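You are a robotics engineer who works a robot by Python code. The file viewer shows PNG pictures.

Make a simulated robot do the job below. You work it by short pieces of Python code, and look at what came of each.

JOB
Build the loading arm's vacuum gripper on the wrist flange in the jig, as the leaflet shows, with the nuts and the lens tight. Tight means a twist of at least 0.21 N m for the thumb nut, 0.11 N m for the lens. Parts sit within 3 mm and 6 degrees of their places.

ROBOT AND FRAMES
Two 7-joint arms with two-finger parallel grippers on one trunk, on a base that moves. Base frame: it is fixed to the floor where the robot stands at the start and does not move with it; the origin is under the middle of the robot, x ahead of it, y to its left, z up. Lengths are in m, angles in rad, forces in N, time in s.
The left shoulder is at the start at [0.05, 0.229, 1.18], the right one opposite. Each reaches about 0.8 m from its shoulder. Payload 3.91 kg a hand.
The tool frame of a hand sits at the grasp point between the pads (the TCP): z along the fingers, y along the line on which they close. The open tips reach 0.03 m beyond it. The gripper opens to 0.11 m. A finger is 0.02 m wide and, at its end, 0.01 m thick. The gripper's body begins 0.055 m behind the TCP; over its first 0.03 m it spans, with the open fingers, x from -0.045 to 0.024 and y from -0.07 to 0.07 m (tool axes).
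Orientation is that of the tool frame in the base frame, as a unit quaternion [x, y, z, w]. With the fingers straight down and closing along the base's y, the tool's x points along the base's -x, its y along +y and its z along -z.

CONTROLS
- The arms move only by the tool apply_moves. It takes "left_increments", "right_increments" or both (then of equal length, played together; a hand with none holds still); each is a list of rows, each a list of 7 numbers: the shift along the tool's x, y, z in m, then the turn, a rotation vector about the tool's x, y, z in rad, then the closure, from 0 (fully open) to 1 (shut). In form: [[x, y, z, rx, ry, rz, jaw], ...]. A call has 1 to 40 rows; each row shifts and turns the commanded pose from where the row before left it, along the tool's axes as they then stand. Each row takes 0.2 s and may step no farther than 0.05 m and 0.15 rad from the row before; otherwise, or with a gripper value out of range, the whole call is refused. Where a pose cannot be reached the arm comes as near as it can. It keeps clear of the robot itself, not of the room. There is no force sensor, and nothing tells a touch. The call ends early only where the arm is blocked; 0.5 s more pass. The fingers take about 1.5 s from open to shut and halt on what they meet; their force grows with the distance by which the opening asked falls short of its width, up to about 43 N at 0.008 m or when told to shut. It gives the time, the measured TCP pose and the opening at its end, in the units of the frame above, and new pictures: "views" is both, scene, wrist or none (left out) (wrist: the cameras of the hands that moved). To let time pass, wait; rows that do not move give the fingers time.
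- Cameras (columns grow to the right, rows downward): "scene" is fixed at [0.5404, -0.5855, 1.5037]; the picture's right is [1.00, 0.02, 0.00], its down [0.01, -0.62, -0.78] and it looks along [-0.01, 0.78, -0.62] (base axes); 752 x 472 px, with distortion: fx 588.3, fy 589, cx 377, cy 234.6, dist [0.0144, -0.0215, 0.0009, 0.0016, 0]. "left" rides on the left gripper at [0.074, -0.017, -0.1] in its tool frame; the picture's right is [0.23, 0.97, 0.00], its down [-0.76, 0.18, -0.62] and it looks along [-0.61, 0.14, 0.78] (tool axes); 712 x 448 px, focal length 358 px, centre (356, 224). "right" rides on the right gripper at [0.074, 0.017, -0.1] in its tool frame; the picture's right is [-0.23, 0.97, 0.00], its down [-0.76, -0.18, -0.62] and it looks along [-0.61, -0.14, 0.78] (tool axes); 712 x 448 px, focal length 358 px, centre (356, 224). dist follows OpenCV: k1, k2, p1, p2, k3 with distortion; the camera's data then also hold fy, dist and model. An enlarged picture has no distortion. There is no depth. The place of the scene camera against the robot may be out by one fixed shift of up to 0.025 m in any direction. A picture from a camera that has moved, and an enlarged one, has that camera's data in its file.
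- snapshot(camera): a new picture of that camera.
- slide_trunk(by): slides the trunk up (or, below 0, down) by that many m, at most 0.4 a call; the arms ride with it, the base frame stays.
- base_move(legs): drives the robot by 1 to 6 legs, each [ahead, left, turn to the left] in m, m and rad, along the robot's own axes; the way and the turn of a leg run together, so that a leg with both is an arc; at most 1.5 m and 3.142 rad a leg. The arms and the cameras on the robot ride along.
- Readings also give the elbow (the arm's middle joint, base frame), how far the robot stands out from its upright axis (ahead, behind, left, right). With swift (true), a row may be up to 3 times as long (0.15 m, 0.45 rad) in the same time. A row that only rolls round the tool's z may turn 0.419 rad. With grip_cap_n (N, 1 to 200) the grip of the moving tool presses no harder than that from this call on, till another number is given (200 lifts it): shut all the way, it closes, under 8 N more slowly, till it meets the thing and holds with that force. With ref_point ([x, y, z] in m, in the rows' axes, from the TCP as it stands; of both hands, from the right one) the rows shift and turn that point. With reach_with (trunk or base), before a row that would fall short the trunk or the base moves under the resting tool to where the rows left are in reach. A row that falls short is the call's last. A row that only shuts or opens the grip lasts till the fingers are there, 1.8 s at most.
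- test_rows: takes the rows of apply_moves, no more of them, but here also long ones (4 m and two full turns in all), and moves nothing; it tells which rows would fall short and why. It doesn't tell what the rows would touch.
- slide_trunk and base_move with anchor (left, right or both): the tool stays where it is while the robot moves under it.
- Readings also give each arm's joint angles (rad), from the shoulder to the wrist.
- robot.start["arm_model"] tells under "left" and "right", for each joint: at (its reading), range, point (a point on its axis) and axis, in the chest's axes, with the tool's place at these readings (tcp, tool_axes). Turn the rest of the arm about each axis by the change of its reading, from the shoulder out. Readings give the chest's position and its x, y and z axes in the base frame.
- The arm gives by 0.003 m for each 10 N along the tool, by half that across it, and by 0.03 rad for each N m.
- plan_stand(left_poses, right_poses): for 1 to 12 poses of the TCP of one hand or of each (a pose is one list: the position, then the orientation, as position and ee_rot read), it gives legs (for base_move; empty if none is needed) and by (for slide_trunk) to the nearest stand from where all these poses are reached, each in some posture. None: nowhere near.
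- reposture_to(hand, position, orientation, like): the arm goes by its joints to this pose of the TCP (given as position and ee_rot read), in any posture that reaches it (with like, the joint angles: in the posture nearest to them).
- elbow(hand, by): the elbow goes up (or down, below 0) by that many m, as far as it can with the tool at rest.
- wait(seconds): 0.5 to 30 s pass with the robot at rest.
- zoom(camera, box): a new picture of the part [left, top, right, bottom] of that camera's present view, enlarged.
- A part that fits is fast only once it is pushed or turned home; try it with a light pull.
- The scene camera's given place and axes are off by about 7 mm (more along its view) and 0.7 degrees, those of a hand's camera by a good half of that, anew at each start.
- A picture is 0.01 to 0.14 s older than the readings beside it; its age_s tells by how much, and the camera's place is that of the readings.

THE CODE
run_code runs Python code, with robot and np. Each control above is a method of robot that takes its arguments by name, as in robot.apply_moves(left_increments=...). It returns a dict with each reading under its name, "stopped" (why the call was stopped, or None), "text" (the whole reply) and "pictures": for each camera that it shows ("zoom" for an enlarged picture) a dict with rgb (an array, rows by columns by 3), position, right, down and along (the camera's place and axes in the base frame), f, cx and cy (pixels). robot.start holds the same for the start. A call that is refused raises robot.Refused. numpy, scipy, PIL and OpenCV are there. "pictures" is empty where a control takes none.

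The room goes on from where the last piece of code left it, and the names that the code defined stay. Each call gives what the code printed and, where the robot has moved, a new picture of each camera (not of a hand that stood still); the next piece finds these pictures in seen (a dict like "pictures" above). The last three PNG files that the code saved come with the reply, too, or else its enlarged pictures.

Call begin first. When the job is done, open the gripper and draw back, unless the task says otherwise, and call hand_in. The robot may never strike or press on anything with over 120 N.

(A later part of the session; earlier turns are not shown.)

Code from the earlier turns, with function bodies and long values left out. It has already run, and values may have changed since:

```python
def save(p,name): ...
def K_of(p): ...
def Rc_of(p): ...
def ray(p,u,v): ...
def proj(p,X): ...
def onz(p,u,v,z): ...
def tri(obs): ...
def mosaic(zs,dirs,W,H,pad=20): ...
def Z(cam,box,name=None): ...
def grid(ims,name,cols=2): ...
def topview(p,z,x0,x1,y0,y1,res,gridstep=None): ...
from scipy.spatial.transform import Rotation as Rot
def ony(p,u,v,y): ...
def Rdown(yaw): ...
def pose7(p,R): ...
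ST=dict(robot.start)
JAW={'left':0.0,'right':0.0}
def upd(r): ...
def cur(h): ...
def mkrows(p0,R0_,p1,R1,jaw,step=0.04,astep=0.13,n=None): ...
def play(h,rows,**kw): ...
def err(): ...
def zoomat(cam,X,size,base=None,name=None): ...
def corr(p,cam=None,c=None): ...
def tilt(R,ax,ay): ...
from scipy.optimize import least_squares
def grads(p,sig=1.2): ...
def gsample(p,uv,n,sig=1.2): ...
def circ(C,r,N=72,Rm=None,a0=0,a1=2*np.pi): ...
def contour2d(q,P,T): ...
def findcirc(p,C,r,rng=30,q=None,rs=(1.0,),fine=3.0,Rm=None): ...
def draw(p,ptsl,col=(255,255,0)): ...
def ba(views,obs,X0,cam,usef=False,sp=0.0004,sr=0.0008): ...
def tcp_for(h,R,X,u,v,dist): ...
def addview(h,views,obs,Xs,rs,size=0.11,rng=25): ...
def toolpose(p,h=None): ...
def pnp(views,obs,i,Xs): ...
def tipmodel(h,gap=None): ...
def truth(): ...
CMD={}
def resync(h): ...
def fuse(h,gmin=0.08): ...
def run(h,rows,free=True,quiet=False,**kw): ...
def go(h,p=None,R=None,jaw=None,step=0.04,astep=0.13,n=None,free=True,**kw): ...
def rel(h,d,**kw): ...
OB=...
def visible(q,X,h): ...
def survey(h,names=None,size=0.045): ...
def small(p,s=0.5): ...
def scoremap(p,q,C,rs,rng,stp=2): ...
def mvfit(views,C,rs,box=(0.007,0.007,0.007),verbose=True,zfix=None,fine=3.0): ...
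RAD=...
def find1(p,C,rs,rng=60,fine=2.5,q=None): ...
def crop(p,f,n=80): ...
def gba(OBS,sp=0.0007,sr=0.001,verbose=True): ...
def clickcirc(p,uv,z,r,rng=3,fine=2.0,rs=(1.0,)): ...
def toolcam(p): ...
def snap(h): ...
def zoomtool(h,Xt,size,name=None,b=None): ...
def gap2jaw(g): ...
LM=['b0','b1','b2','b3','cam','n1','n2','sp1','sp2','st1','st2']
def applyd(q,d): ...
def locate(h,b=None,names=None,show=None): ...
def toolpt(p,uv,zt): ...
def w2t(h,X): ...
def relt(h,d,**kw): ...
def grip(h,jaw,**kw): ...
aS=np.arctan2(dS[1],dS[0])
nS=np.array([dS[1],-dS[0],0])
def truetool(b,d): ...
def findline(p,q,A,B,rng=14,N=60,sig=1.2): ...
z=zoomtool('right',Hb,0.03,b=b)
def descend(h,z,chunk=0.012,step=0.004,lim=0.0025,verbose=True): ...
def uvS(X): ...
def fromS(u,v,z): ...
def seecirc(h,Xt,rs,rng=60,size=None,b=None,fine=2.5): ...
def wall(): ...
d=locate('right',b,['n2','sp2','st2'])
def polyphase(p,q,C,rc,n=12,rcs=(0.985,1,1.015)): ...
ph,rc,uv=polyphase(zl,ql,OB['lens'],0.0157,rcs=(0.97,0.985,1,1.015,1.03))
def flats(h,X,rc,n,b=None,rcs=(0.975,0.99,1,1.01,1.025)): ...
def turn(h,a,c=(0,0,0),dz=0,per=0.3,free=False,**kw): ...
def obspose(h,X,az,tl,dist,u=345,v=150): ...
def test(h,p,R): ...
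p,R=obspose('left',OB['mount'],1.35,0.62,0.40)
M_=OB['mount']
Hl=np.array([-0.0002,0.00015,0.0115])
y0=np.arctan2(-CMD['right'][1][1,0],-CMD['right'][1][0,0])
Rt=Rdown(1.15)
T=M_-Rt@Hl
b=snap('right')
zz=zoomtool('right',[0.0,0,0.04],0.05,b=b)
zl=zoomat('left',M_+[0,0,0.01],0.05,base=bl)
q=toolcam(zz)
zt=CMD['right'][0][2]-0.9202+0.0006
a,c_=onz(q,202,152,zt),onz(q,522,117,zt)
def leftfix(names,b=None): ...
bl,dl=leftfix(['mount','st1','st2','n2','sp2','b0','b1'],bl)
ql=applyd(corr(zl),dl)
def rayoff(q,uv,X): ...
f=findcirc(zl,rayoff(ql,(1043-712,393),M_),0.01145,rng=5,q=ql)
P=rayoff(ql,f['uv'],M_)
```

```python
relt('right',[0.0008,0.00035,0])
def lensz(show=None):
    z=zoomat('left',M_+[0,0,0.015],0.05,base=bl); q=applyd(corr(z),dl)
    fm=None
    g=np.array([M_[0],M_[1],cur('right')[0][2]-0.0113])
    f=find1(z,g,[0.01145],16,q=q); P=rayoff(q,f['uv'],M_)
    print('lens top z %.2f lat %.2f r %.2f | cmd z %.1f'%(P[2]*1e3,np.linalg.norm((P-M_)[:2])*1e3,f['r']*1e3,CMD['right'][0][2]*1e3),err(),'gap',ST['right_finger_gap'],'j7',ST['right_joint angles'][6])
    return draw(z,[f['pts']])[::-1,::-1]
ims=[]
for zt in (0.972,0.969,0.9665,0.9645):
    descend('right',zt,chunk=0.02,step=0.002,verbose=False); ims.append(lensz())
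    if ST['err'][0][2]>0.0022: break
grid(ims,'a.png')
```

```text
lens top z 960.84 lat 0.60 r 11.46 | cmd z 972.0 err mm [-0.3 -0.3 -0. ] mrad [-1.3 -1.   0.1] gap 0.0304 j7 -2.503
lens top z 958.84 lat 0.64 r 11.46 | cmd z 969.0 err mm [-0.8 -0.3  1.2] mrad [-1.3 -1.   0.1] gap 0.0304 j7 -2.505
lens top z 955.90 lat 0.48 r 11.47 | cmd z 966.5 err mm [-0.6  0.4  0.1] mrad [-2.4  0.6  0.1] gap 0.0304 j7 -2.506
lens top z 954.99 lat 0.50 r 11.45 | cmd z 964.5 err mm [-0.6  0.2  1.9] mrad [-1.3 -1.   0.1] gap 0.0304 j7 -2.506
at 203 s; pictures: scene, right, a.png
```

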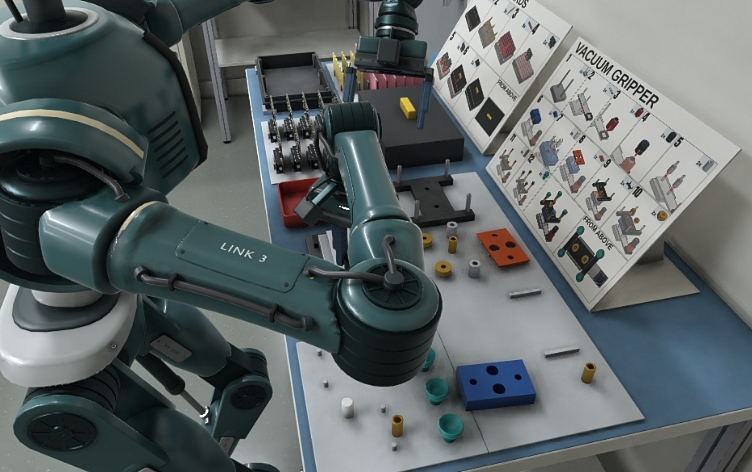

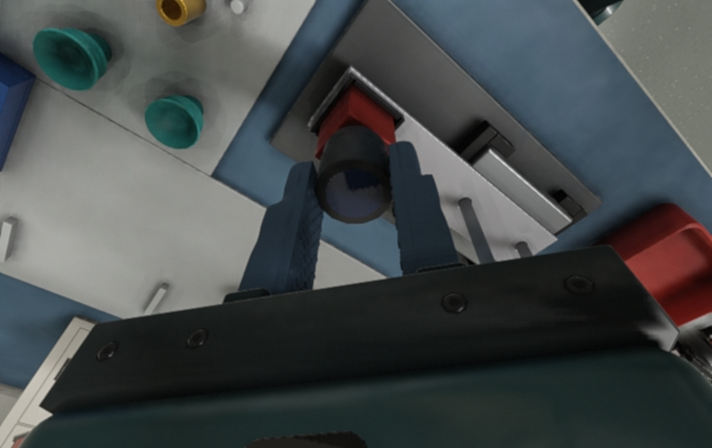

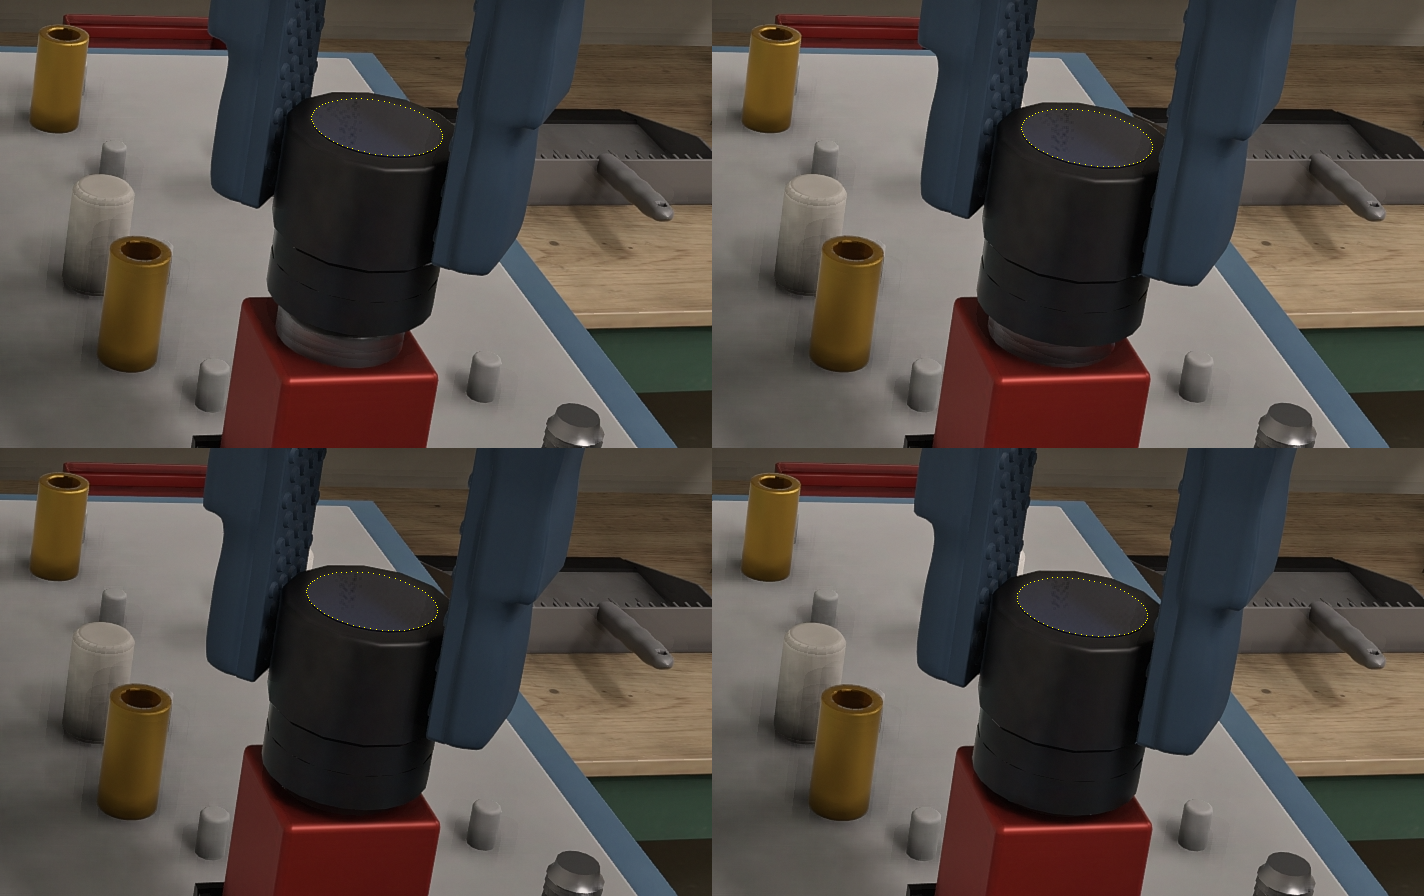

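```python
grip('right',1.0,grip_cap_n=12); print(ST['right_finger_gap'])
ims=[]
for k in range(4):
    turn('right',0.45,c=Hl,per=0.15); ims.append(lensz())
    e,_=flats('right',Hl,0.0156,14,rcs=(1,))
    if ST['err'][1][2]>0.012 or abs(e)>0.04: break
grid(ims,'a.png')
```

```text
0.0305
lens top z 955.00 lat 0.66 r 11.49 | cmd z 964.5 err mm [-0.7  0.2  1.8] mrad [ 1.  -1.8  1.9] gap 0.0305 j7 -2.061
  flats off -0.054 rc 15.6
at 205 s; pictures: scene, right, a.png
```

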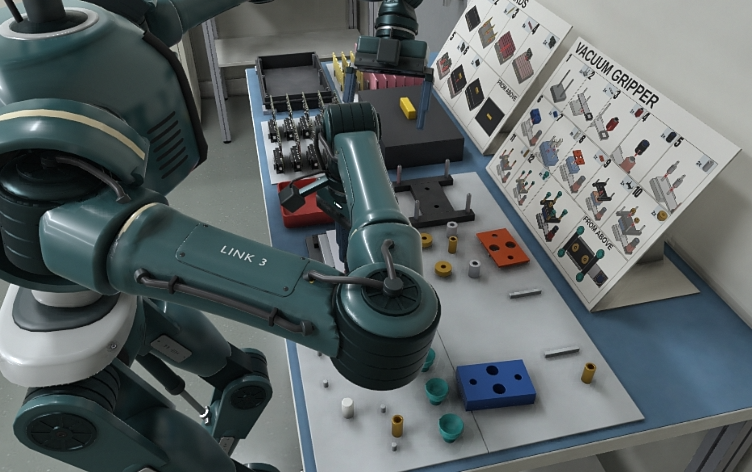

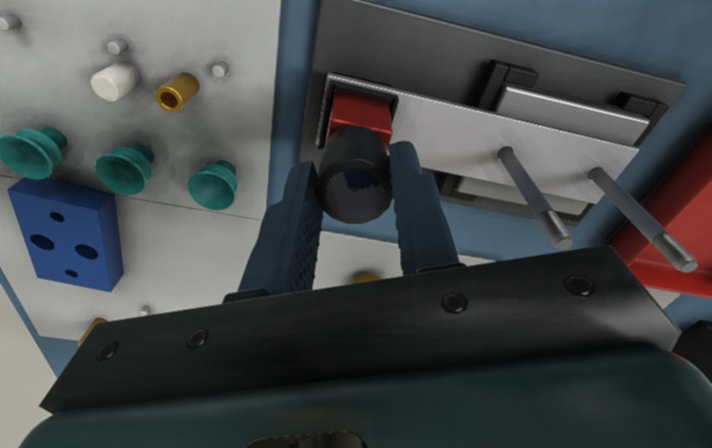

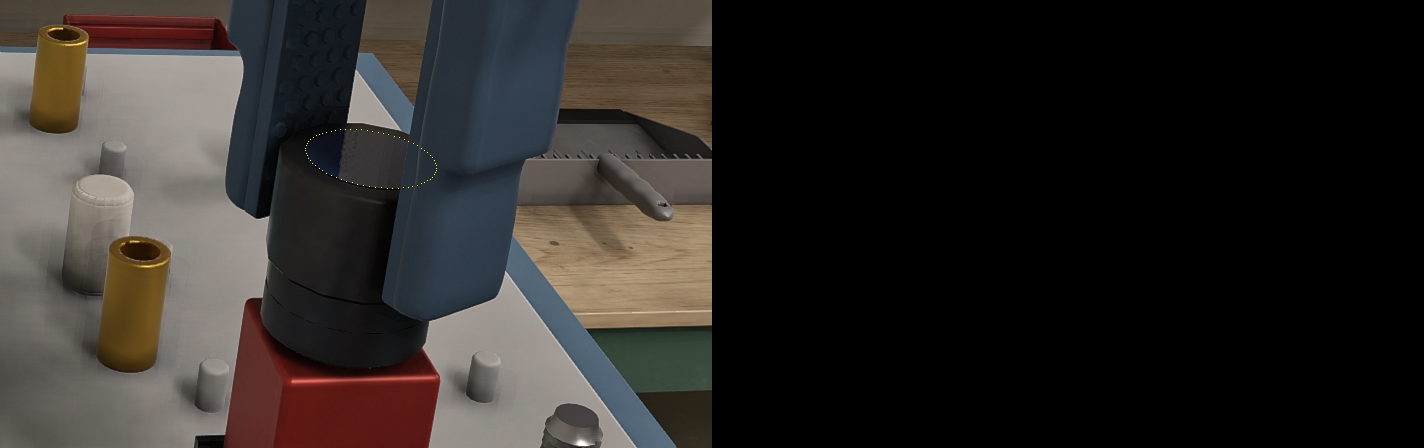

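```python
ims=[]; tot=0.45
for k in range(8):
    turn('right',0.5,c=Hl,per=0.17); tot+=0.5; print(round(tot,2),end=' '); im=lensz()
    e,im2=flats('right',Hl,0.0156,14,rcs=(1,)); ims+=[small(im,0.55),small(im2,0.55)]
    if ST['err'][1][2]>0.012 or ST['right_finger_gap']>0.0308: break
grid(ims,'a.png',4)
```

```text
0.95 lens top z 954.79 lat 0.57 r 11.60 | cmd z 964.5 err mm [-0.4  0.7  1.8] mrad [-1.7 -0.1  1.9] gap 0.0305 j7 -1.566
  flats off -0.029 rc 15.6
1.45 lens top z 951.39 lat 2.61 r 11.24 | cmd z 964.5 err mm [-0.5  0.5  1.7] mrad [-0.3 -3.9  0.5] gap 0.0305 j7 -1.066
  flats off -0.034 rc 15.6
1.95 lens top z 954.97 lat 0.14 r 11.44 | cmd z 964.5 err mm [-0.2  0.1  1.7] mrad [ 2.2 -0.7 -1.5] gap 0.0305 j7 -0.567
  flats off -0.179 rc 15.6
2.45 lens top z 954.82 lat 0.37 r 11.36 | cmd z 964.5 err mm [-0.2  0.1  1.6] mrad [-0.9 -1.5 -4.6] gap 0.0305 j7 -0.07
  flats off -0.164 rc 15.6
2.95 lens top z 954.11 lat 0.96 r 11.41 | cmd z 964.5 err mm [-0.3 -0.   0.9] mrad [0.3 0.1 0.6] gap 0.0305 j7 0.431
  flats off -0.204 rc 15.6
3.45 lens top z 955.89 lat 0.53 r 11.38 | cmd z 964.5 err mm [-0.2 -0.1  0.9] mrad [-1.3  3.7 -3.3] gap 0.0305 j7 0.929
  flats off -0.114 rc 15.6
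3.95 lens top z 954.67 lat 0.69 r 11.38 | cmd z 964.5 err mm [-0.6 -0.1  0.8] mrad [ 0.3  0.1 -0.5] gap 0.0305 j7 1.428
  flats off -0.104 rc 15.6
4.45 lens top z 954.12 lat 3.31 r 11.43 | cmd z 964.5 err mm [-0.7  0.3  0.8] mrad [-3.8 -1.6  1.8] gap 0.0305 j7 1.932
  flats off -0.054 rc 15.6
at 213 s; pictures: scene, right, a.png
```

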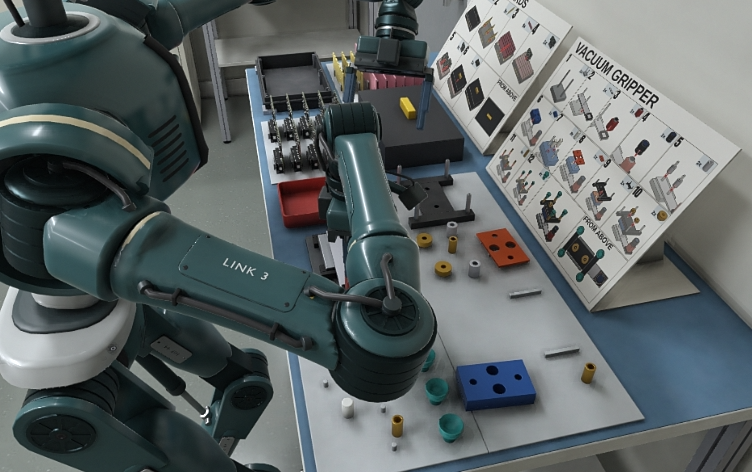

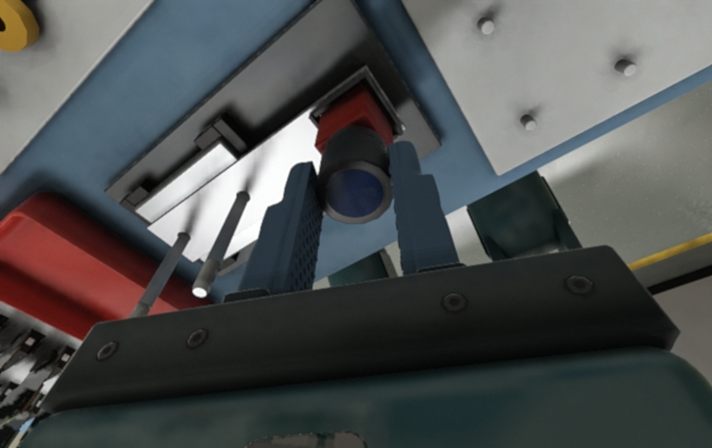

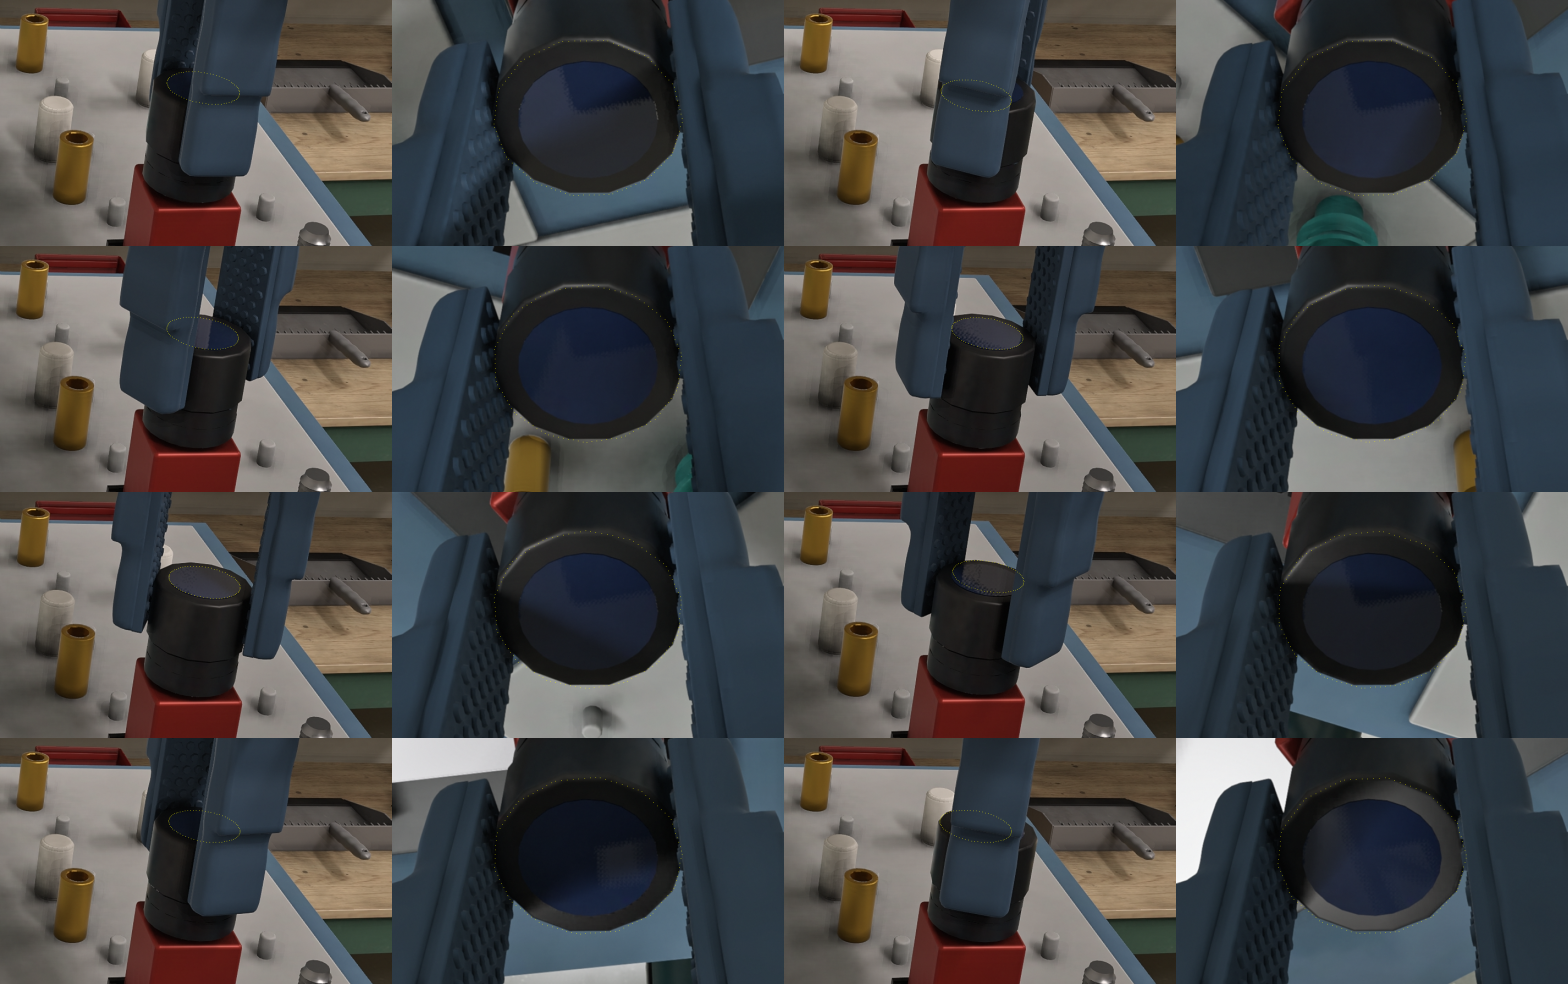

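```python
ims=[]
for k in range(2):
    turn('right',0.43,c=Hl,per=0.15,dz=0.0002); tot+=0.43; print(round(tot,2),err(),ST['right_finger_gap'])
    if ST['err'][1][2]>0.012 or ST['right_finger_gap']>0.0308: raise SystemExit
X,Xr,im=seecirc('right',Hl,[0.01147]); ims.append(im); ims.append(lensz())
grip('right',gap2jaw(0.042)); print(ST['right_finger_gap'],err())
turn('right',-12*2*np.pi/14,c=Hl,per=0.4); print(err(),ST['right_joint angles'])
X,Xr,im=seecirc('right',Hl,[0.01147]); ims.append(im); ims.append(lensz())
e,_=flats('right',Xr+[0,0,0.0005],0.0156,14,rcs=(1,))
grid(ims,'a.png')
```

```text
4.88 err mm [-0.8  0.6  0.8] mrad [-3.5  1.2 -2.4] 0.0305
5.31 err mm [-0.8  0.5  1. ] mrad [ 2.1 -0.9  0.3] 0.0305
  seen [-0.07  0.21 11.5 ] r 11.476 by-size [-0.03  0.22 11.44] q 0.92 0.28 1.0
lens top z 954.07 lat 0.85 r 11.37 | cmd z 964.1 err mm [-0.8  0.5  1. ] mrad [ 2.1 -0.9  0.3] gap 0.0305 j7 2.784
0.0418 err mm [ 0.2 -0.4 -0.3] mrad [-1.4  1.  -1.4]
err mm [-1.7  0.5 -0.2] mrad [-0.3  4.5 -3.4] [1.44, 0.578, -1.536, 2.122, -1.681, 1.597, -2.576]
  seen [-1.96 -0.3  11.5 ] r 11.723 by-size [-0.26  0.16  8.94] q 0.59 0.47 1.0
lens top z 954.17 lat 0.69 r 11.44 | cmd z 964.1 err mm [-1.7  0.5 -0.2] mrad [-0.3  4.5 -3.4] gap 0.0418 j7 -2.576
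  flats off -0.009 rc 15.6
at 218 s; pictures: scene, right, a.png
```

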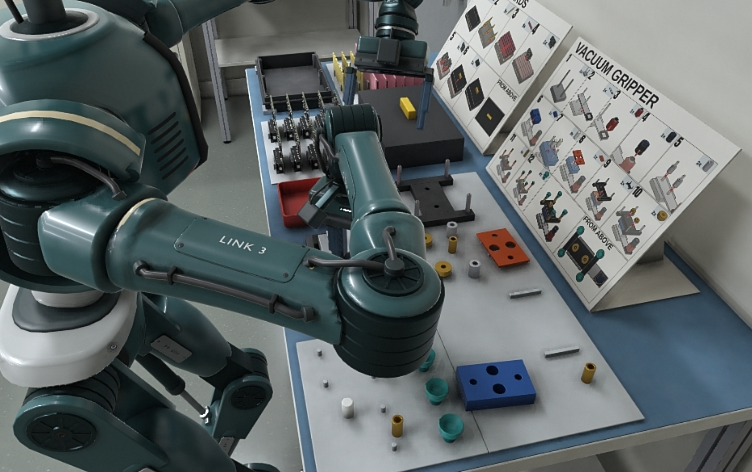

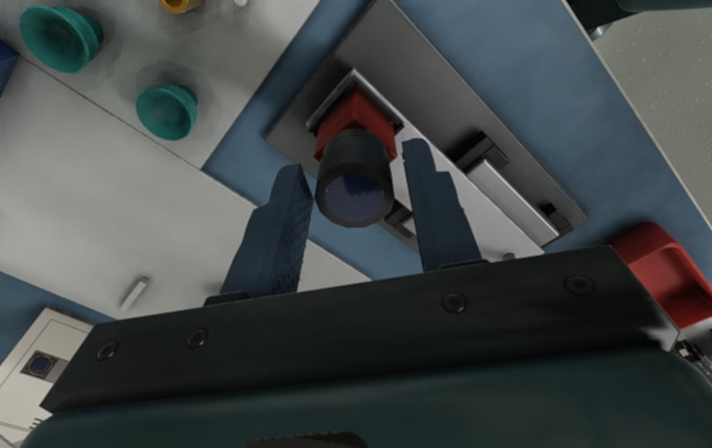

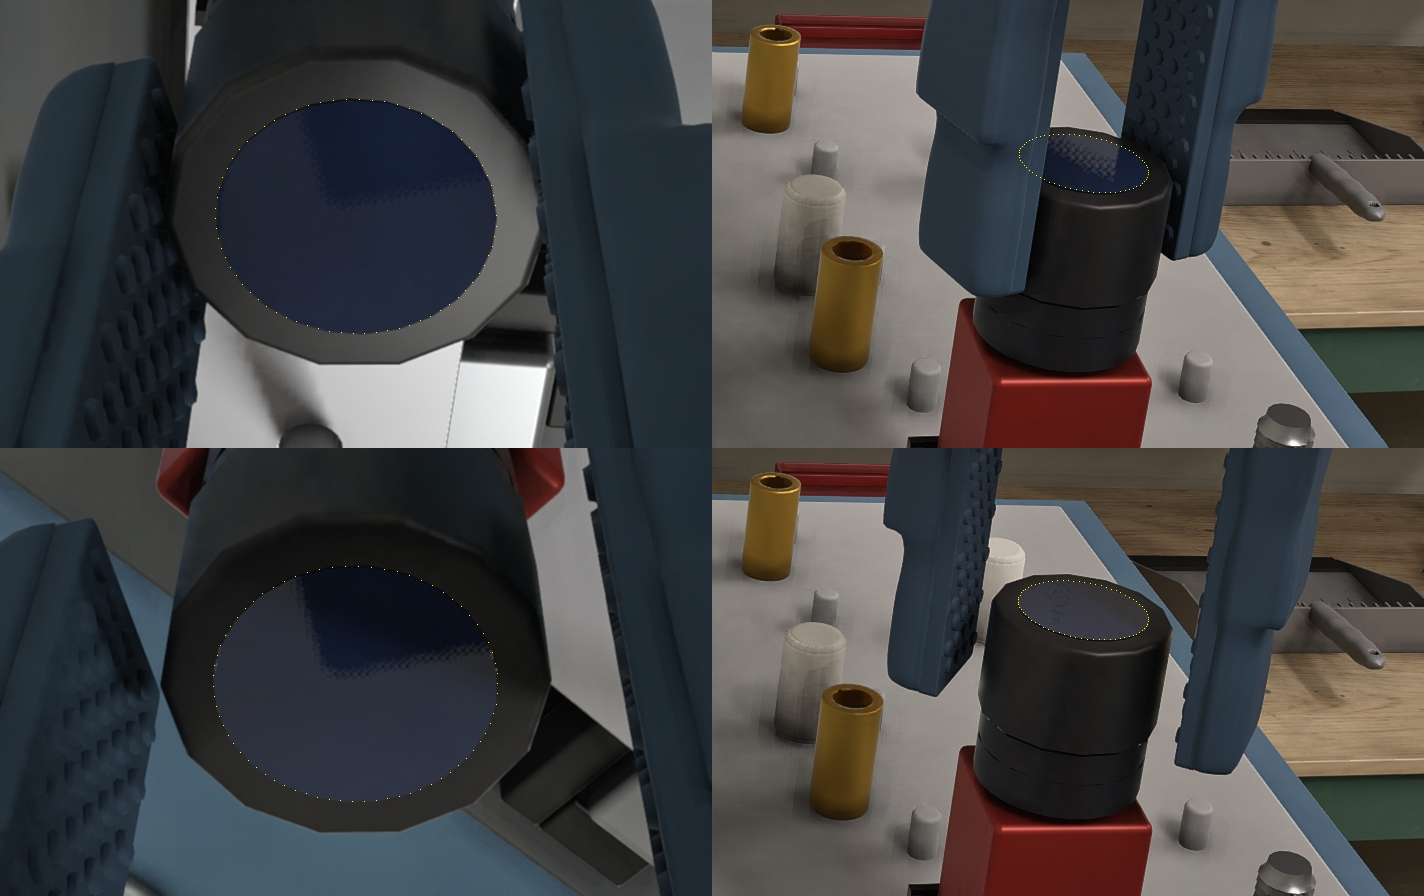

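```python
def stroke(h,c,pitch,chunk=0.3,jmax=2.85,dgap=0.00025,lag=0.014):
    g0=ST[h+'_finger_gap']; log=[]; a=0; sg=1 if h=='right' else -1
    while sg*ST[h+'_joint angles'][6]+chunk<jmax:
        turn(h,chunk,c=c,per=0.15,dz=pitch*chunk/2/np.pi); a+=chunk
        log.append((round(a,2),round(ST[h+'_finger_gap']*1e3,1),float((ST['err'][1][2]*1e3).round(0)),float((ST['err'][0][2]*1e3).round(1))))
        if ST[h+'_finger_gap']>g0+dgap or ST['err'][1][2]>lag: print(log); return a,True
    print(log); return a,False
def rewind(h,c,n,gap,jmin=-2.75):
    grip(h,gap2jaw(gap)); sg=1 if h=='right' else -1
    k=int((sg*ST[h+'_joint angles'][6]-jmin)/(2*np.pi/n)); turn(h,-k*2*np.pi/n,c=c,per=0.4); return k
ims=[]
for it in range(3):
    grip('right',1.0,grip_cap_n=12); print('grip',ST['right_finger_gap'],err())
    a,hit=stroke('right',[0,0.0001],0.001); tot+=a; ims.append(lensz())
    if hit: break
    k=rewind('right',[0,0.0001],14,0.042)
    X,Xr,im=seecirc('right',[0,0,0.0095],[0.01147]); ims.append(lensz())
    e,_=flats('right',Xr+[0,0,0.0005],0.0156,14,rcs=(1,))
    if abs(e)>0.06: break
print(tot)
grid([small(i,0.7) for i in ims],'a.png',3)
```

```text
grip 0.0306 err mm [ 0.1 -0.1 -1.4] mrad [-0.3  4.5 -0.6]
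[(0.3, 30.6, -3.0, -1.4), (0.6, 30.6, -4.0, -1.4), (0.9, 30.6, -3.0, -0.8), (1.2, 30.6, 2.0, -0.3), (1.5, 30.6, 1.0, 0.2), (1.8, 30.6, 0.0, 0.3), (2.1, 30.6, 2.0, 0.9), (2.4, 30.6, -3.0, 1.1), (2.7, 30.6, -3.0, 1.0), (3.0, 30.6, -2.0, 1.4), (3.3, 30.6, 3.0, 1.1), (3.6, 30.6, -3.0, 1.0), (3.9, 30.6, 1.0, 0.7), (4.2, 30.6, 1.0, 0.9), (4.5, 30.6, 0.0, 1.3), (4.8, 30.6, 1.0, 0.5), (5.1, 30.6, 0.0, 0.8), (5.4, 30.6, -0.0, 0.7)]
lens top z 955.31 lat 1.53 r 11.48 | cmd z 963.2 err mm [-0.7 -0.1  0.7] mrad [ 5.8  1.6 -0.4] gap 0.0306 j7 2.8
  seen [1.46 1.27 9.5 ] r 11.297 by-size [ 0.31  0.97 11.28] q 0.55 0.38 1.0
lens top z 953.88 lat 1.85 r 11.39 | cmd z 963.2 err mm [-1.2 -0.7  0.7] mrad [4.8 0.7 6.6] gap 0.0414 j7 -2.567
  flats off -0.009 rc 15.6
grip 0.0308 err mm [-1.2 -0.7  0.7] mrad [ 3.1 -0.5 -0.6]
[(0.3, 30.8, -2.0, 0.7), (0.6, 30.8, 2.0, 0.6), (0.9, 30.8, -2.0, 0.8), (1.2, 30.8, 2.0, 0.8), (1.5, 30.8, -3.0, 0.8), (1.8, 30.8, 8.0, 0.8), (2.1, 30.8, 4.0, 0.8), (2.4, 30.8, 5.0, 0.7), (2.7, 30.8, 4.0, 0.8), (3.0, 30.8, -1.0, 0.8), (3.3, 30.8, 1.0, 0.8), (3.6, 30.8, 3.0, 0.8), (3.9, 30.8, -1.0, 1.2), (4.2, 30.8, 5.0, 2.4), (4.5, 30.8, 5.0, 1.9), (4.8, 30.8, 7.0, 1.3), (5.1, 30.8, 4.0, 1.7), (5.4, 30.8, 1.0, 1.6)]
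lens top z 953.48 lat 0.44 r 11.53 | cmd z 962.4 err mm [-0.7 -0.6  1.6] mrad [1.3 1.8 1.3] gap 0.0308 j7 2.805
  seen [1.69 0.1  9.5 ] r 11.361 by-size [ 0.97 -0.1  10.62] q 0.57 0.29 1.0
lens top z 953.44 lat 0.63 r 11.38 | cmd z 962.4 err mm [ 0.1 -1.1  1.4] mrad [4.8 0.7 5.4] gap 0.0419 j7 -2.55
  flats off -0.024 rc 15.6
grip 0.0311 err mm [ 0.2 -1.   1.3] mrad [4.8 0.7 5.4]
[(0.3, 31.1, 5.0, 0.9), (0.6, 31.1, 6.0, 0.7), (0.9, 31.1, 4.0, 1.9), (1.2, 31.1, 1.0, 2.4), (1.5, 31.1, 6.0, 2.2), (1.8, 31.1, 4.0, 2.2), (2.1, 31.1, 5.0, 2.1), (2.4, 31.1, 2.0, 1.9), (2.7, 31.1, 8.0, 2.0), (3.0, 31.0, 12.0, 2.5), (3.3, 30.8, 10.0, 1.9), (3.6, 31.1, 10.0, 2.1), (3.9, 30.9, 9.0, 2.1), (4.2, 30.9, 11.0, 2.2), (4.5, 31.0, 7.0, 1.2), (4.8, 31.0, 12.0, 1.3), (5.1, 31.0, 10.0, 3.7), (5.4, 31.0, 11.0, 3.5)]
lens top z 952.96 lat 2.77 r 11.71 | cmd z 961.5 err mm [-2.5 -1.4  3.5] mrad [-5.9  1.4 11.3] gap 0.031 j7 2.819
  seen [2.72 2.4  9.5 ] r 11.244 by-size [ 1.24  2.03 11.83] q 0.47 0.55 1.0
lens top z 953.00 lat 3.34 r 11.44 | cmd z 961.5 err mm [-1.4 -0.4  3.8] mrad [-2.4  0.6 13.8] gap 0.0418 j7 -2.541
  flats off 0.125 rc 15.6
21.509999999999994
at 277 s; pictures: scene, a.png
```

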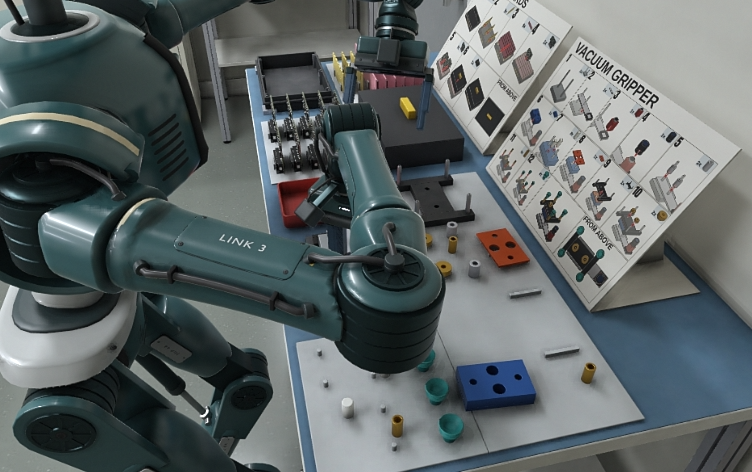

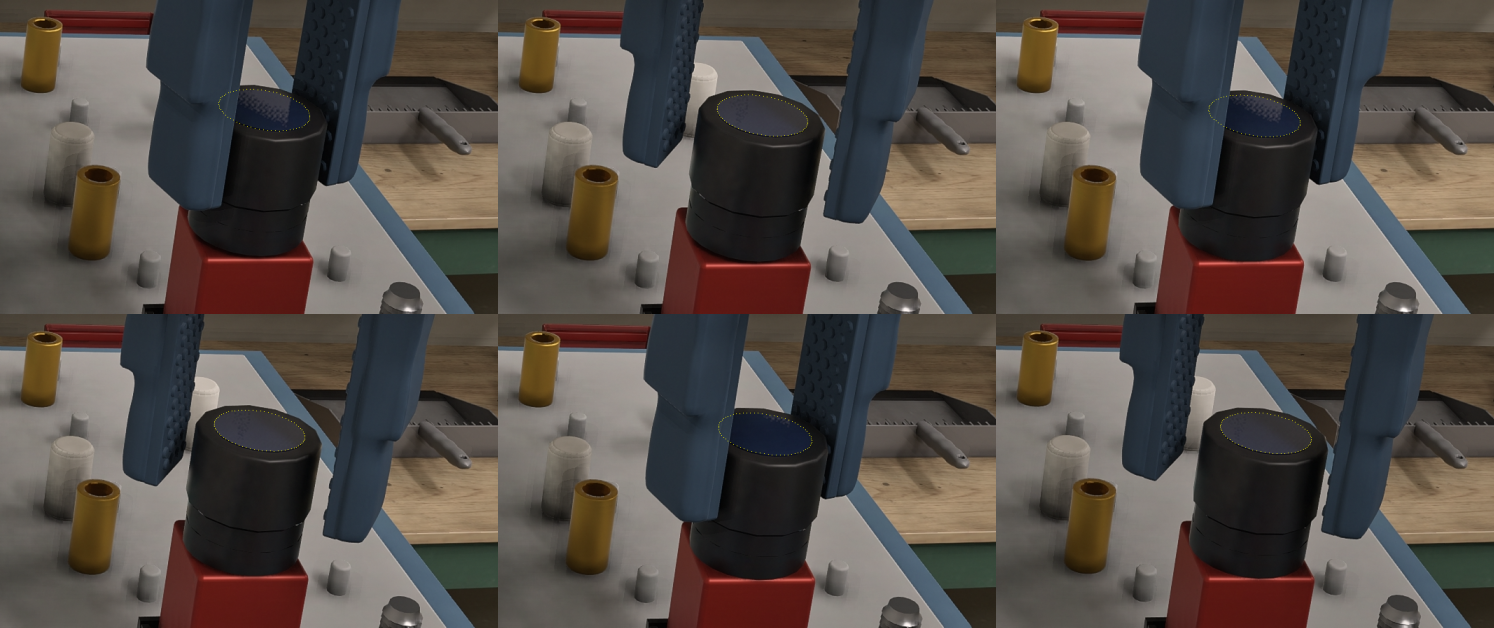

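```python
print('before',err()); resync('right')
rel('right',[0,0,0.03],step=0.015); print(err())
go('right',fromS(0,-0.04,1.03),Rdown(aS-np.pi)); print(err())
go('right',fromS(0,-0.03,1.05),Rdown(aS-np.pi)); print(err())
b=snap('right'); d=locate('right',b,['n2','sp2','st2','n1'],show='l.png')
def worldcirc(h,b,d,X,rs,rng=60,size=0.04):
    z=zoomat(h,X,size,base=b); q=applyd(corr(z),d); f=find1(z,X,rs,rng,q=q); P=onz(q,*f['uv'],X[2]); f=findcirc(z,P,f['r'],rng=1,q=q); P=onz(q,*f['uv'],X[2])
    return P,q['position']+(P-q['position'])*rs[0]/f['r'],z,q,f
P,Pr,z,q,f=worldcirc('right',b,d,fromS(0,-0.09,0.9522),[0.01147]); print(uvS(P),uvS(Pr),f['r'])
ph,rc,uv=polyphase(z,q,P-[0,0,0.0005],0.0156,14,(1,)); print('phase',ph)
zj=zoomat('right',fromS(0,-0.03,0.88),0.12,base=b)
grid([draw(z,[f['pts'],uv]),zj],'a.png')
```

```text
before err mm [-1.4 -0.4  3.8] mrad [-2.4  0.6 13.8]
err mm [-0.3  0.9 -1.7] mrad [-1.1  1.6 -5.6]
err mm [ 0.3 -0.6  0.3] mrad [-0.4  2.8 -3.4]
err mm [ 0.1 -0.4  0.3] mrad [-0.7  5.6 -1.8]
Traceback (most recent call last):
  File "code58", line 5, in <module>
    b=snap('right'); d=locate('right',b,['n2','sp2','st2','n1'],show='l.png')
                       ~~~~~~^^^^^^^^^^^^^^^^^^^^^^^^^^^^^^^^^^^^^^^^^^^^^^^^
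  File "code30", line 10, in locate
    z=zoomat(h,OB[k],0.03,base=b); f=find1(z,OB[k],RAD[k],40); ob.append((k,corr(z),f['uv'])); ims.append(crop(z,f))
                                     ~~~~~^^^^^^^^^^^^^^^^^^^
  File "code24", line 4, in find1
    return findcirc(p,C,rs[0],rng=2,q=q2,fine=fine)
  File "code11", line 41, in findcirc
    dx=least_squares(lambda y:(A@y-e)*w,np.zeros(3),loss='soft_l1',f_scale=0.4).x
       ~~~~~~~~~~~~~^^^^^^^^^^^^^^^^^^^^^^^^^^^^^^^^^^^^^^^^^^^^^^^^^^^^^^^^^^^
ValueError: Residuals are not finite in the initial point.
at 284 s; pictures: scene, right, 811_zoom.png, 812_zoom.png, 813_zoom.png
```

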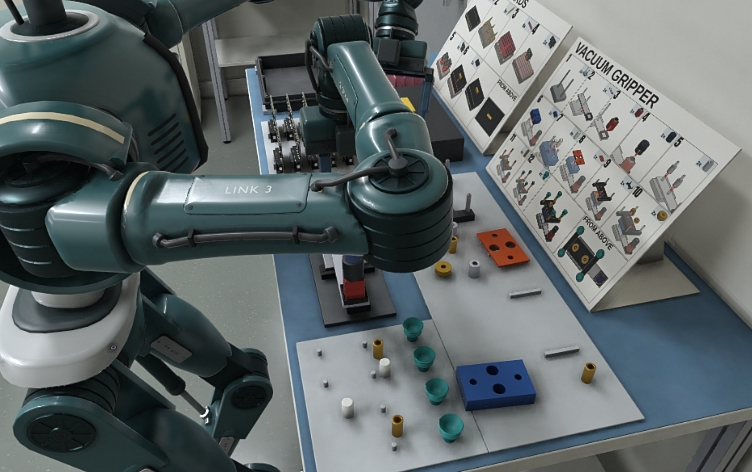

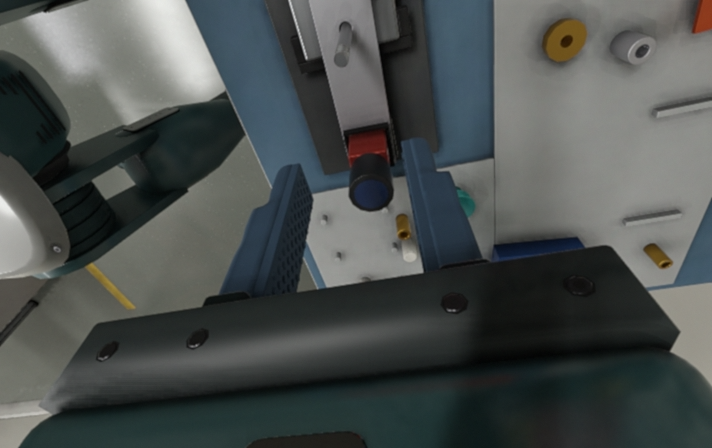

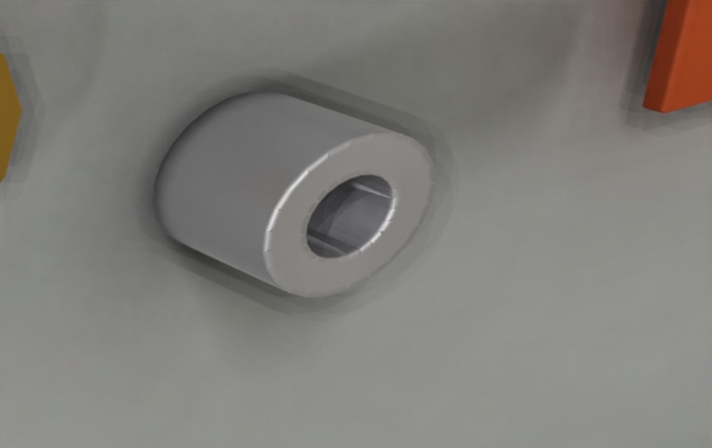

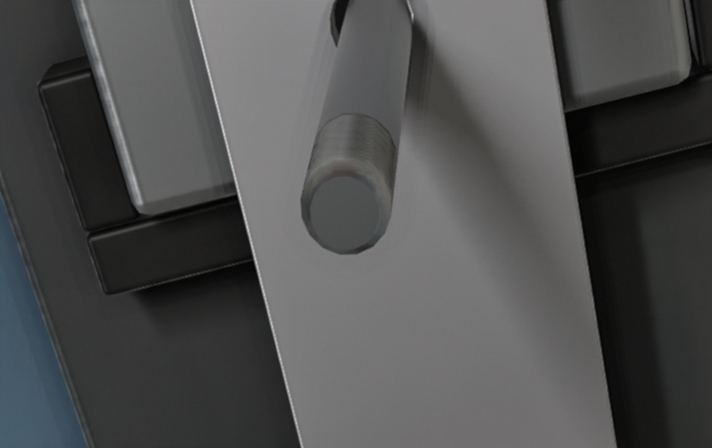

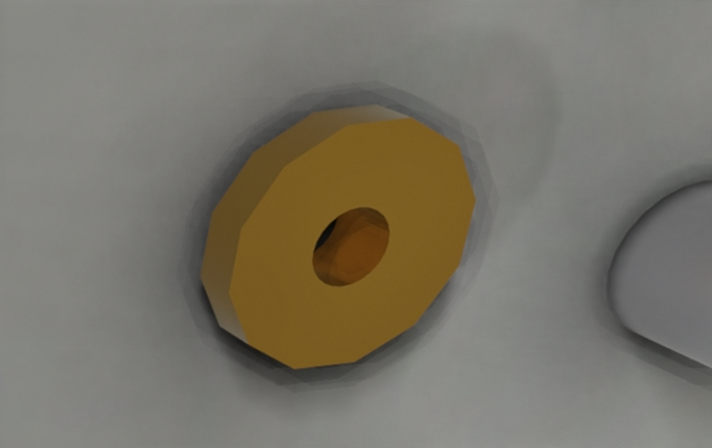

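```python
def inview(q,X):
    u,v=proj(q,X); return 12<u<700 and 12<v<330 and (np.asarray(X)-q['position'])@q['along']>0
def locate(h,b=None,names=None,show=None):
    b=b or snap(h); q=corr(b); ob=[]; ims=[]
    for k in (names or LM):
        if (names and inview(q,OB[k])) or visible(q,OB[k],h):
            z=zoomat(h,OB[k],0.03,base=b)
            try: f=find1(z,OB[k],RAD[k],40)
            except ValueError: continue
            ob.append((k,corr(z),f['uv'])); ims.append(crop(z,f))
    if not ob: print('no landmarks'); return np.zeros(6)
    def res(d): return np.r_[np.ravel([(proj(applyd(qq,d),OB[k])-uv)/1.2 for k,qq,uv in ob]),d[:3]/0.0008,d[3:]/0.0025]
    s=least_squares(res,np.zeros(6),x_scale=1e-3,loss='cauchy',f_scale=2)
    print('locate',(s.x*1e3).round(1),{o[0]:round(float(np.linalg.norm(e))*1.2,1) for o,e in zip(ob,s.fun[:-6].reshape(-1,2))})
    if show: grid(ims,show,8)
    return s.x
def worldcirc(h,b,d,X,rs,rng=60,size=0.04):
    z=zoomat(h,X,size,base=b); q=applyd(corr(z),d); f=find1(z,X,rs,rng,q=q); P=onz(q,*f['uv'],X[2]); f=findcirc(z,P,f['r'],rng=1,q=q); P=onz(q,*f['uv'],X[2])
    return P,q['position']+(P-q['position'])*rs[0]/f['r'],z,q,f
d=locate('right',b,['n2','sp2','st2'])
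P,Pr,z,q,f=worldcirc('right',b,d,fromS(0,-0.09,0.9522),[0.01147]); print(uvS(P),uvS(Pr),f['r'])
ph,rc,uv=polyphase(z,q,P-[0,0,0.0005],0.0156,14,(1,)); print('phase',ph)
zj=zoomat('right',fromS(0,-0.03,0.88),0.12,base=b)
zs2=zoomat('scene',fromS(0,-0.09,0.92),0.05)
fs=find1(zs2,P,[0.01147],20); Xl,res=tri([(q,*f['uv']),(corr(zs2),*fs['uv'])]); print(uvS(Xl),res)
grid([draw(z,[f['pts'],uv]),zj,draw(zs2,[fs['pts']])],'a.png')
```

```text
locate [ 0.8  0.   0.4  1.2 -0.  -1.2] {'n2': 0.6, 'sp2': 0.3, 'st2': 0.3}
[-0.00331097 -0.08940185  0.9522    ] [-0.00328789 -0.08928012  0.95238371] 0.011480331123199222
phase 0.195
[-0.00356115 -0.08931572  0.95226019] [array([-2.3,  0.1]), array([ 1.1, -0. ])]
at 284 s; pictures: a.png
```

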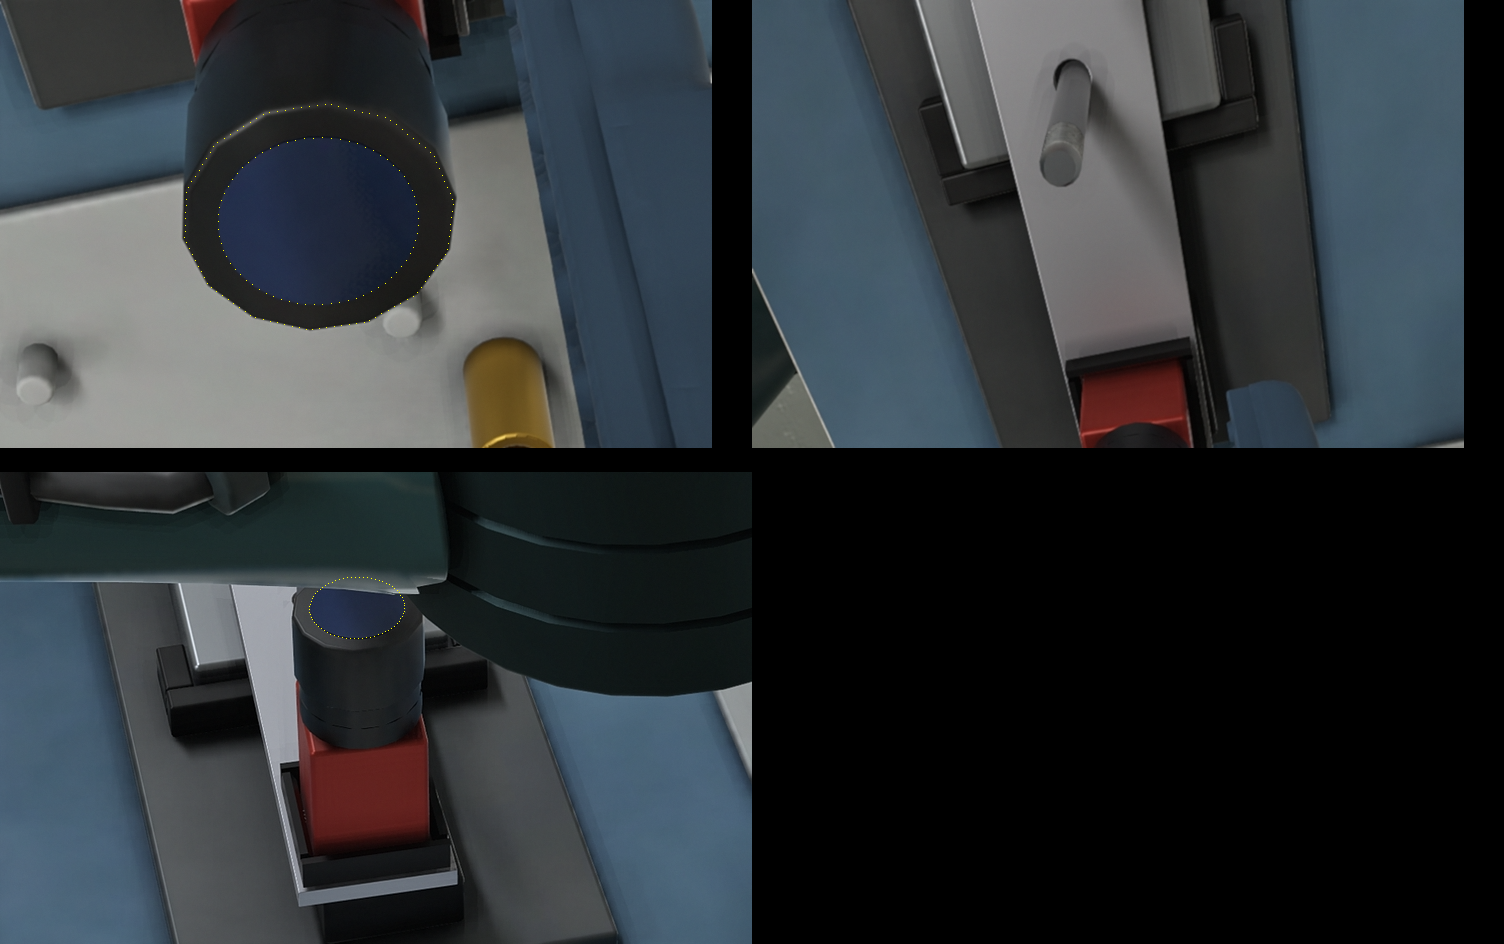

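```python
OB['lens']=Xl.copy(); RAD['lens']=[0.01147]
go('right',[Xl[0],Xl[1],1.01],Rdown(0.195+np.pi/14-np.pi/2)); go('right',[Xl[0],Xl[1],0.9640],step=0.012); print(err())
X,Xr,im=seecirc('right',[0,0,0.0118],[0.01147]); e,_=flats('right',Xr+[0,0,0.0005],0.0156,14,rcs=(1,))
relt('right',[(X[0]+Xr[0])/2,X[1],0])
turn('right',-0.03,free=True); turn('right',0.015,free=True); j0=ST['right_joint angles'][6]; turn('right',0.015); print(j0,ST['right_joint angles'],err())
grip('right',1.0,grip_cap_n=15); j0=ST['right_joint angles'][6]; print(ST['right_finger_gap'],err(),j0)
for k in range(8):
    turn('right',0.015); print(k,'j7 lag',round((j0+0.015*(k+1)-ST['right_joint angles'][6])*1e3,1),err(),ST['right_finger_gap'])
X,Xr,im=seecirc('right',[0,0,0.0118],[0.01147]); e,im=flats('right',Xr+[0,0,0.0005],0.0156,14,rcs=(1,))
grid([im],'a.png',1)
```

```text
err mm [ 0.8  0.6 -0.8] mrad [ 4.2 -4.6 -5. ]
  seen [-1.   -0.24 11.8 ] r 11.485 by-size [-0.9  -0.21 11.65] q 0.64 0.25 1.0
  flats off -0.009 rc 15.6
-0.201 [1.466, 0.579, -1.555, 2.138, -1.674, 1.578, -0.183] err mm [-0.3  0.5  0.3] mrad [ 3.8 -3.9 -0.6]
0.0309 err mm [-0.3  0.5  0.4] mrad [ 3.8 -3.9 -0.6] -0.182
0 j7 lag 4.0 err mm [-0.4  0.4  0.4] mrad [ 3.8 -3.9  4.4] 0.0309
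1 j7 lag 9.0 err mm [-0.4  0.7  0.4] mrad [-1.8  2.2  3.3] 0.0309
2 j7 lag 11.0 err mm [-0.6  0.8  0.4] mrad [-4.1 -1.2  8.3] 0.0309
3 j7 lag 11.0 err mm [-0.5  0.8  0.3] mrad [-4.6  1.6  8.9] 0.0309
4 j7 lag 13.0 err mm [-0.5  0.7  0.3] mrad [-6.7  5.6  9.5] 0.0309
5 j7 lag 11.0 err mm [-0.7  0.5  0.2] mrad [1.  2.6 4.5] 0.0309
6 j7 lag 19.0 err mm [-0.5  0.4  0.2] mrad [ 1.7  6.9 12.3] 0.0309
7 j7 lag 13.0 err mm [-0.3  0.7  0.1] mrad [-1.1  6.5  4.5] 0.0309
  seen [-0.05  0.27 11.8 ] r 11.477 by-size [-0.    0.28 11.73] q 0.65 0.32 1.0
  flats off -0.104 rc 15.6
at 292 s; pictures: scene, right, a.png
```

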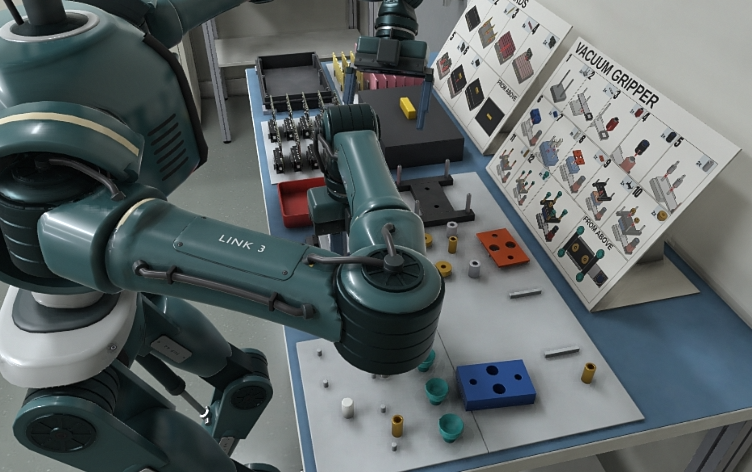

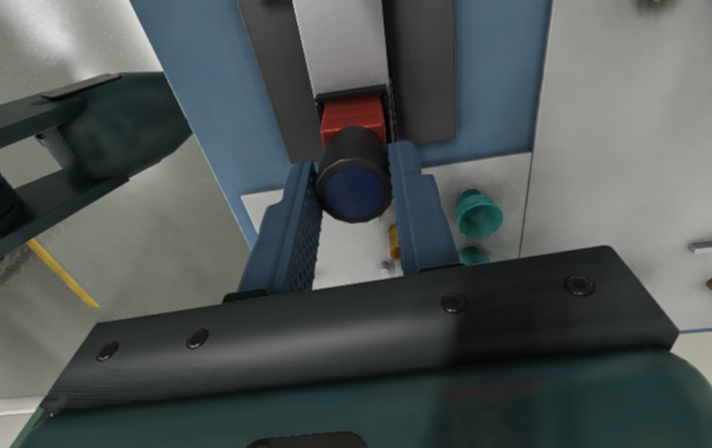

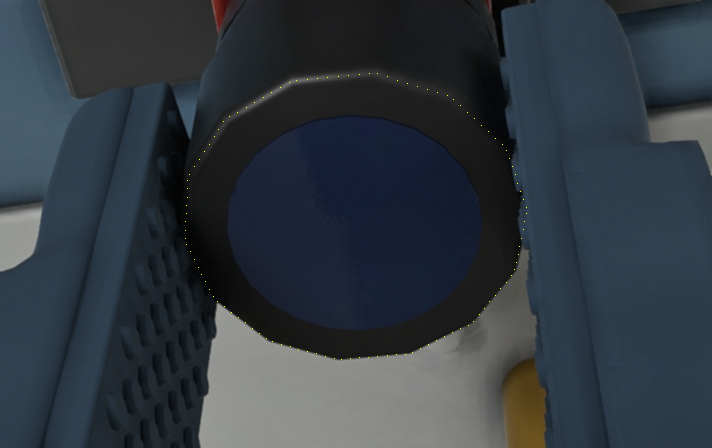

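```python
turn('right',-0.010)
p,R=CMD['right']; go('right',p+nS*0.0036,Rot.from_euler('z',0.022).as_matrix()@R,n=3,free=False); print(err())
grip('right',gap2jaw(0.044)); rel('right',[0,0,0.035],step=0.015); print(err())
go('right',fromS(0,0.02,1.06),Rdown(aS-np.pi)); print(err())
b=snap('right'); d=locate('right',b,['n2','sp2','n1','sp1'],show='l.png')
for k,X0 in (('st1',OB['st1']),('st2',OB['st2']),('lens',fromS(0,-0.09,0.9522))):
    if inview(corr(b),X0):
        P,Pr,z,q,f=worldcirc('right',b,d,X0,RAD[k],rng=50); print(k,(uvS(P)*1e3).round(2),f['r'])
ph,rc,uv=polyphase(z,q,P-[0,0,0.0005],0.0156,14,(1,)); print('phase',ph)
grid([draw(z,[f['pts'],uv]),zoomat('scene',fromS(0,-0.09,0.90),0.05)],'a.png')
```

```text
err mm [ 0.3 -0.5 -0.6] mrad [-0.   8.1  2.5]
err mm [ 0.5 -0.4  0.6] mrad [ 1.8 -3.1 -0.3]
err mm [ 1.4 -1.   1.5] mrad [-1.9  4.   1. ]
locate [ 0.1  0.3 -0.2  0.8 -0.9 -0.4] {'n2': 0.4, 'sp2': 0.4}
st1 [4.5000e-01 5.9550e+01 9.6021e+02] 0.0029775784291285923
st2 [-1.3000e-01 -2.7000e-01  9.6056e+02] 0.0029686022148539505
lens [ 3.100e-01 -8.947e+01  9.522e+02] 0.011417749600849137
phase 0.225
at 296 s; pictures: scene, right, l.png, a.png
```

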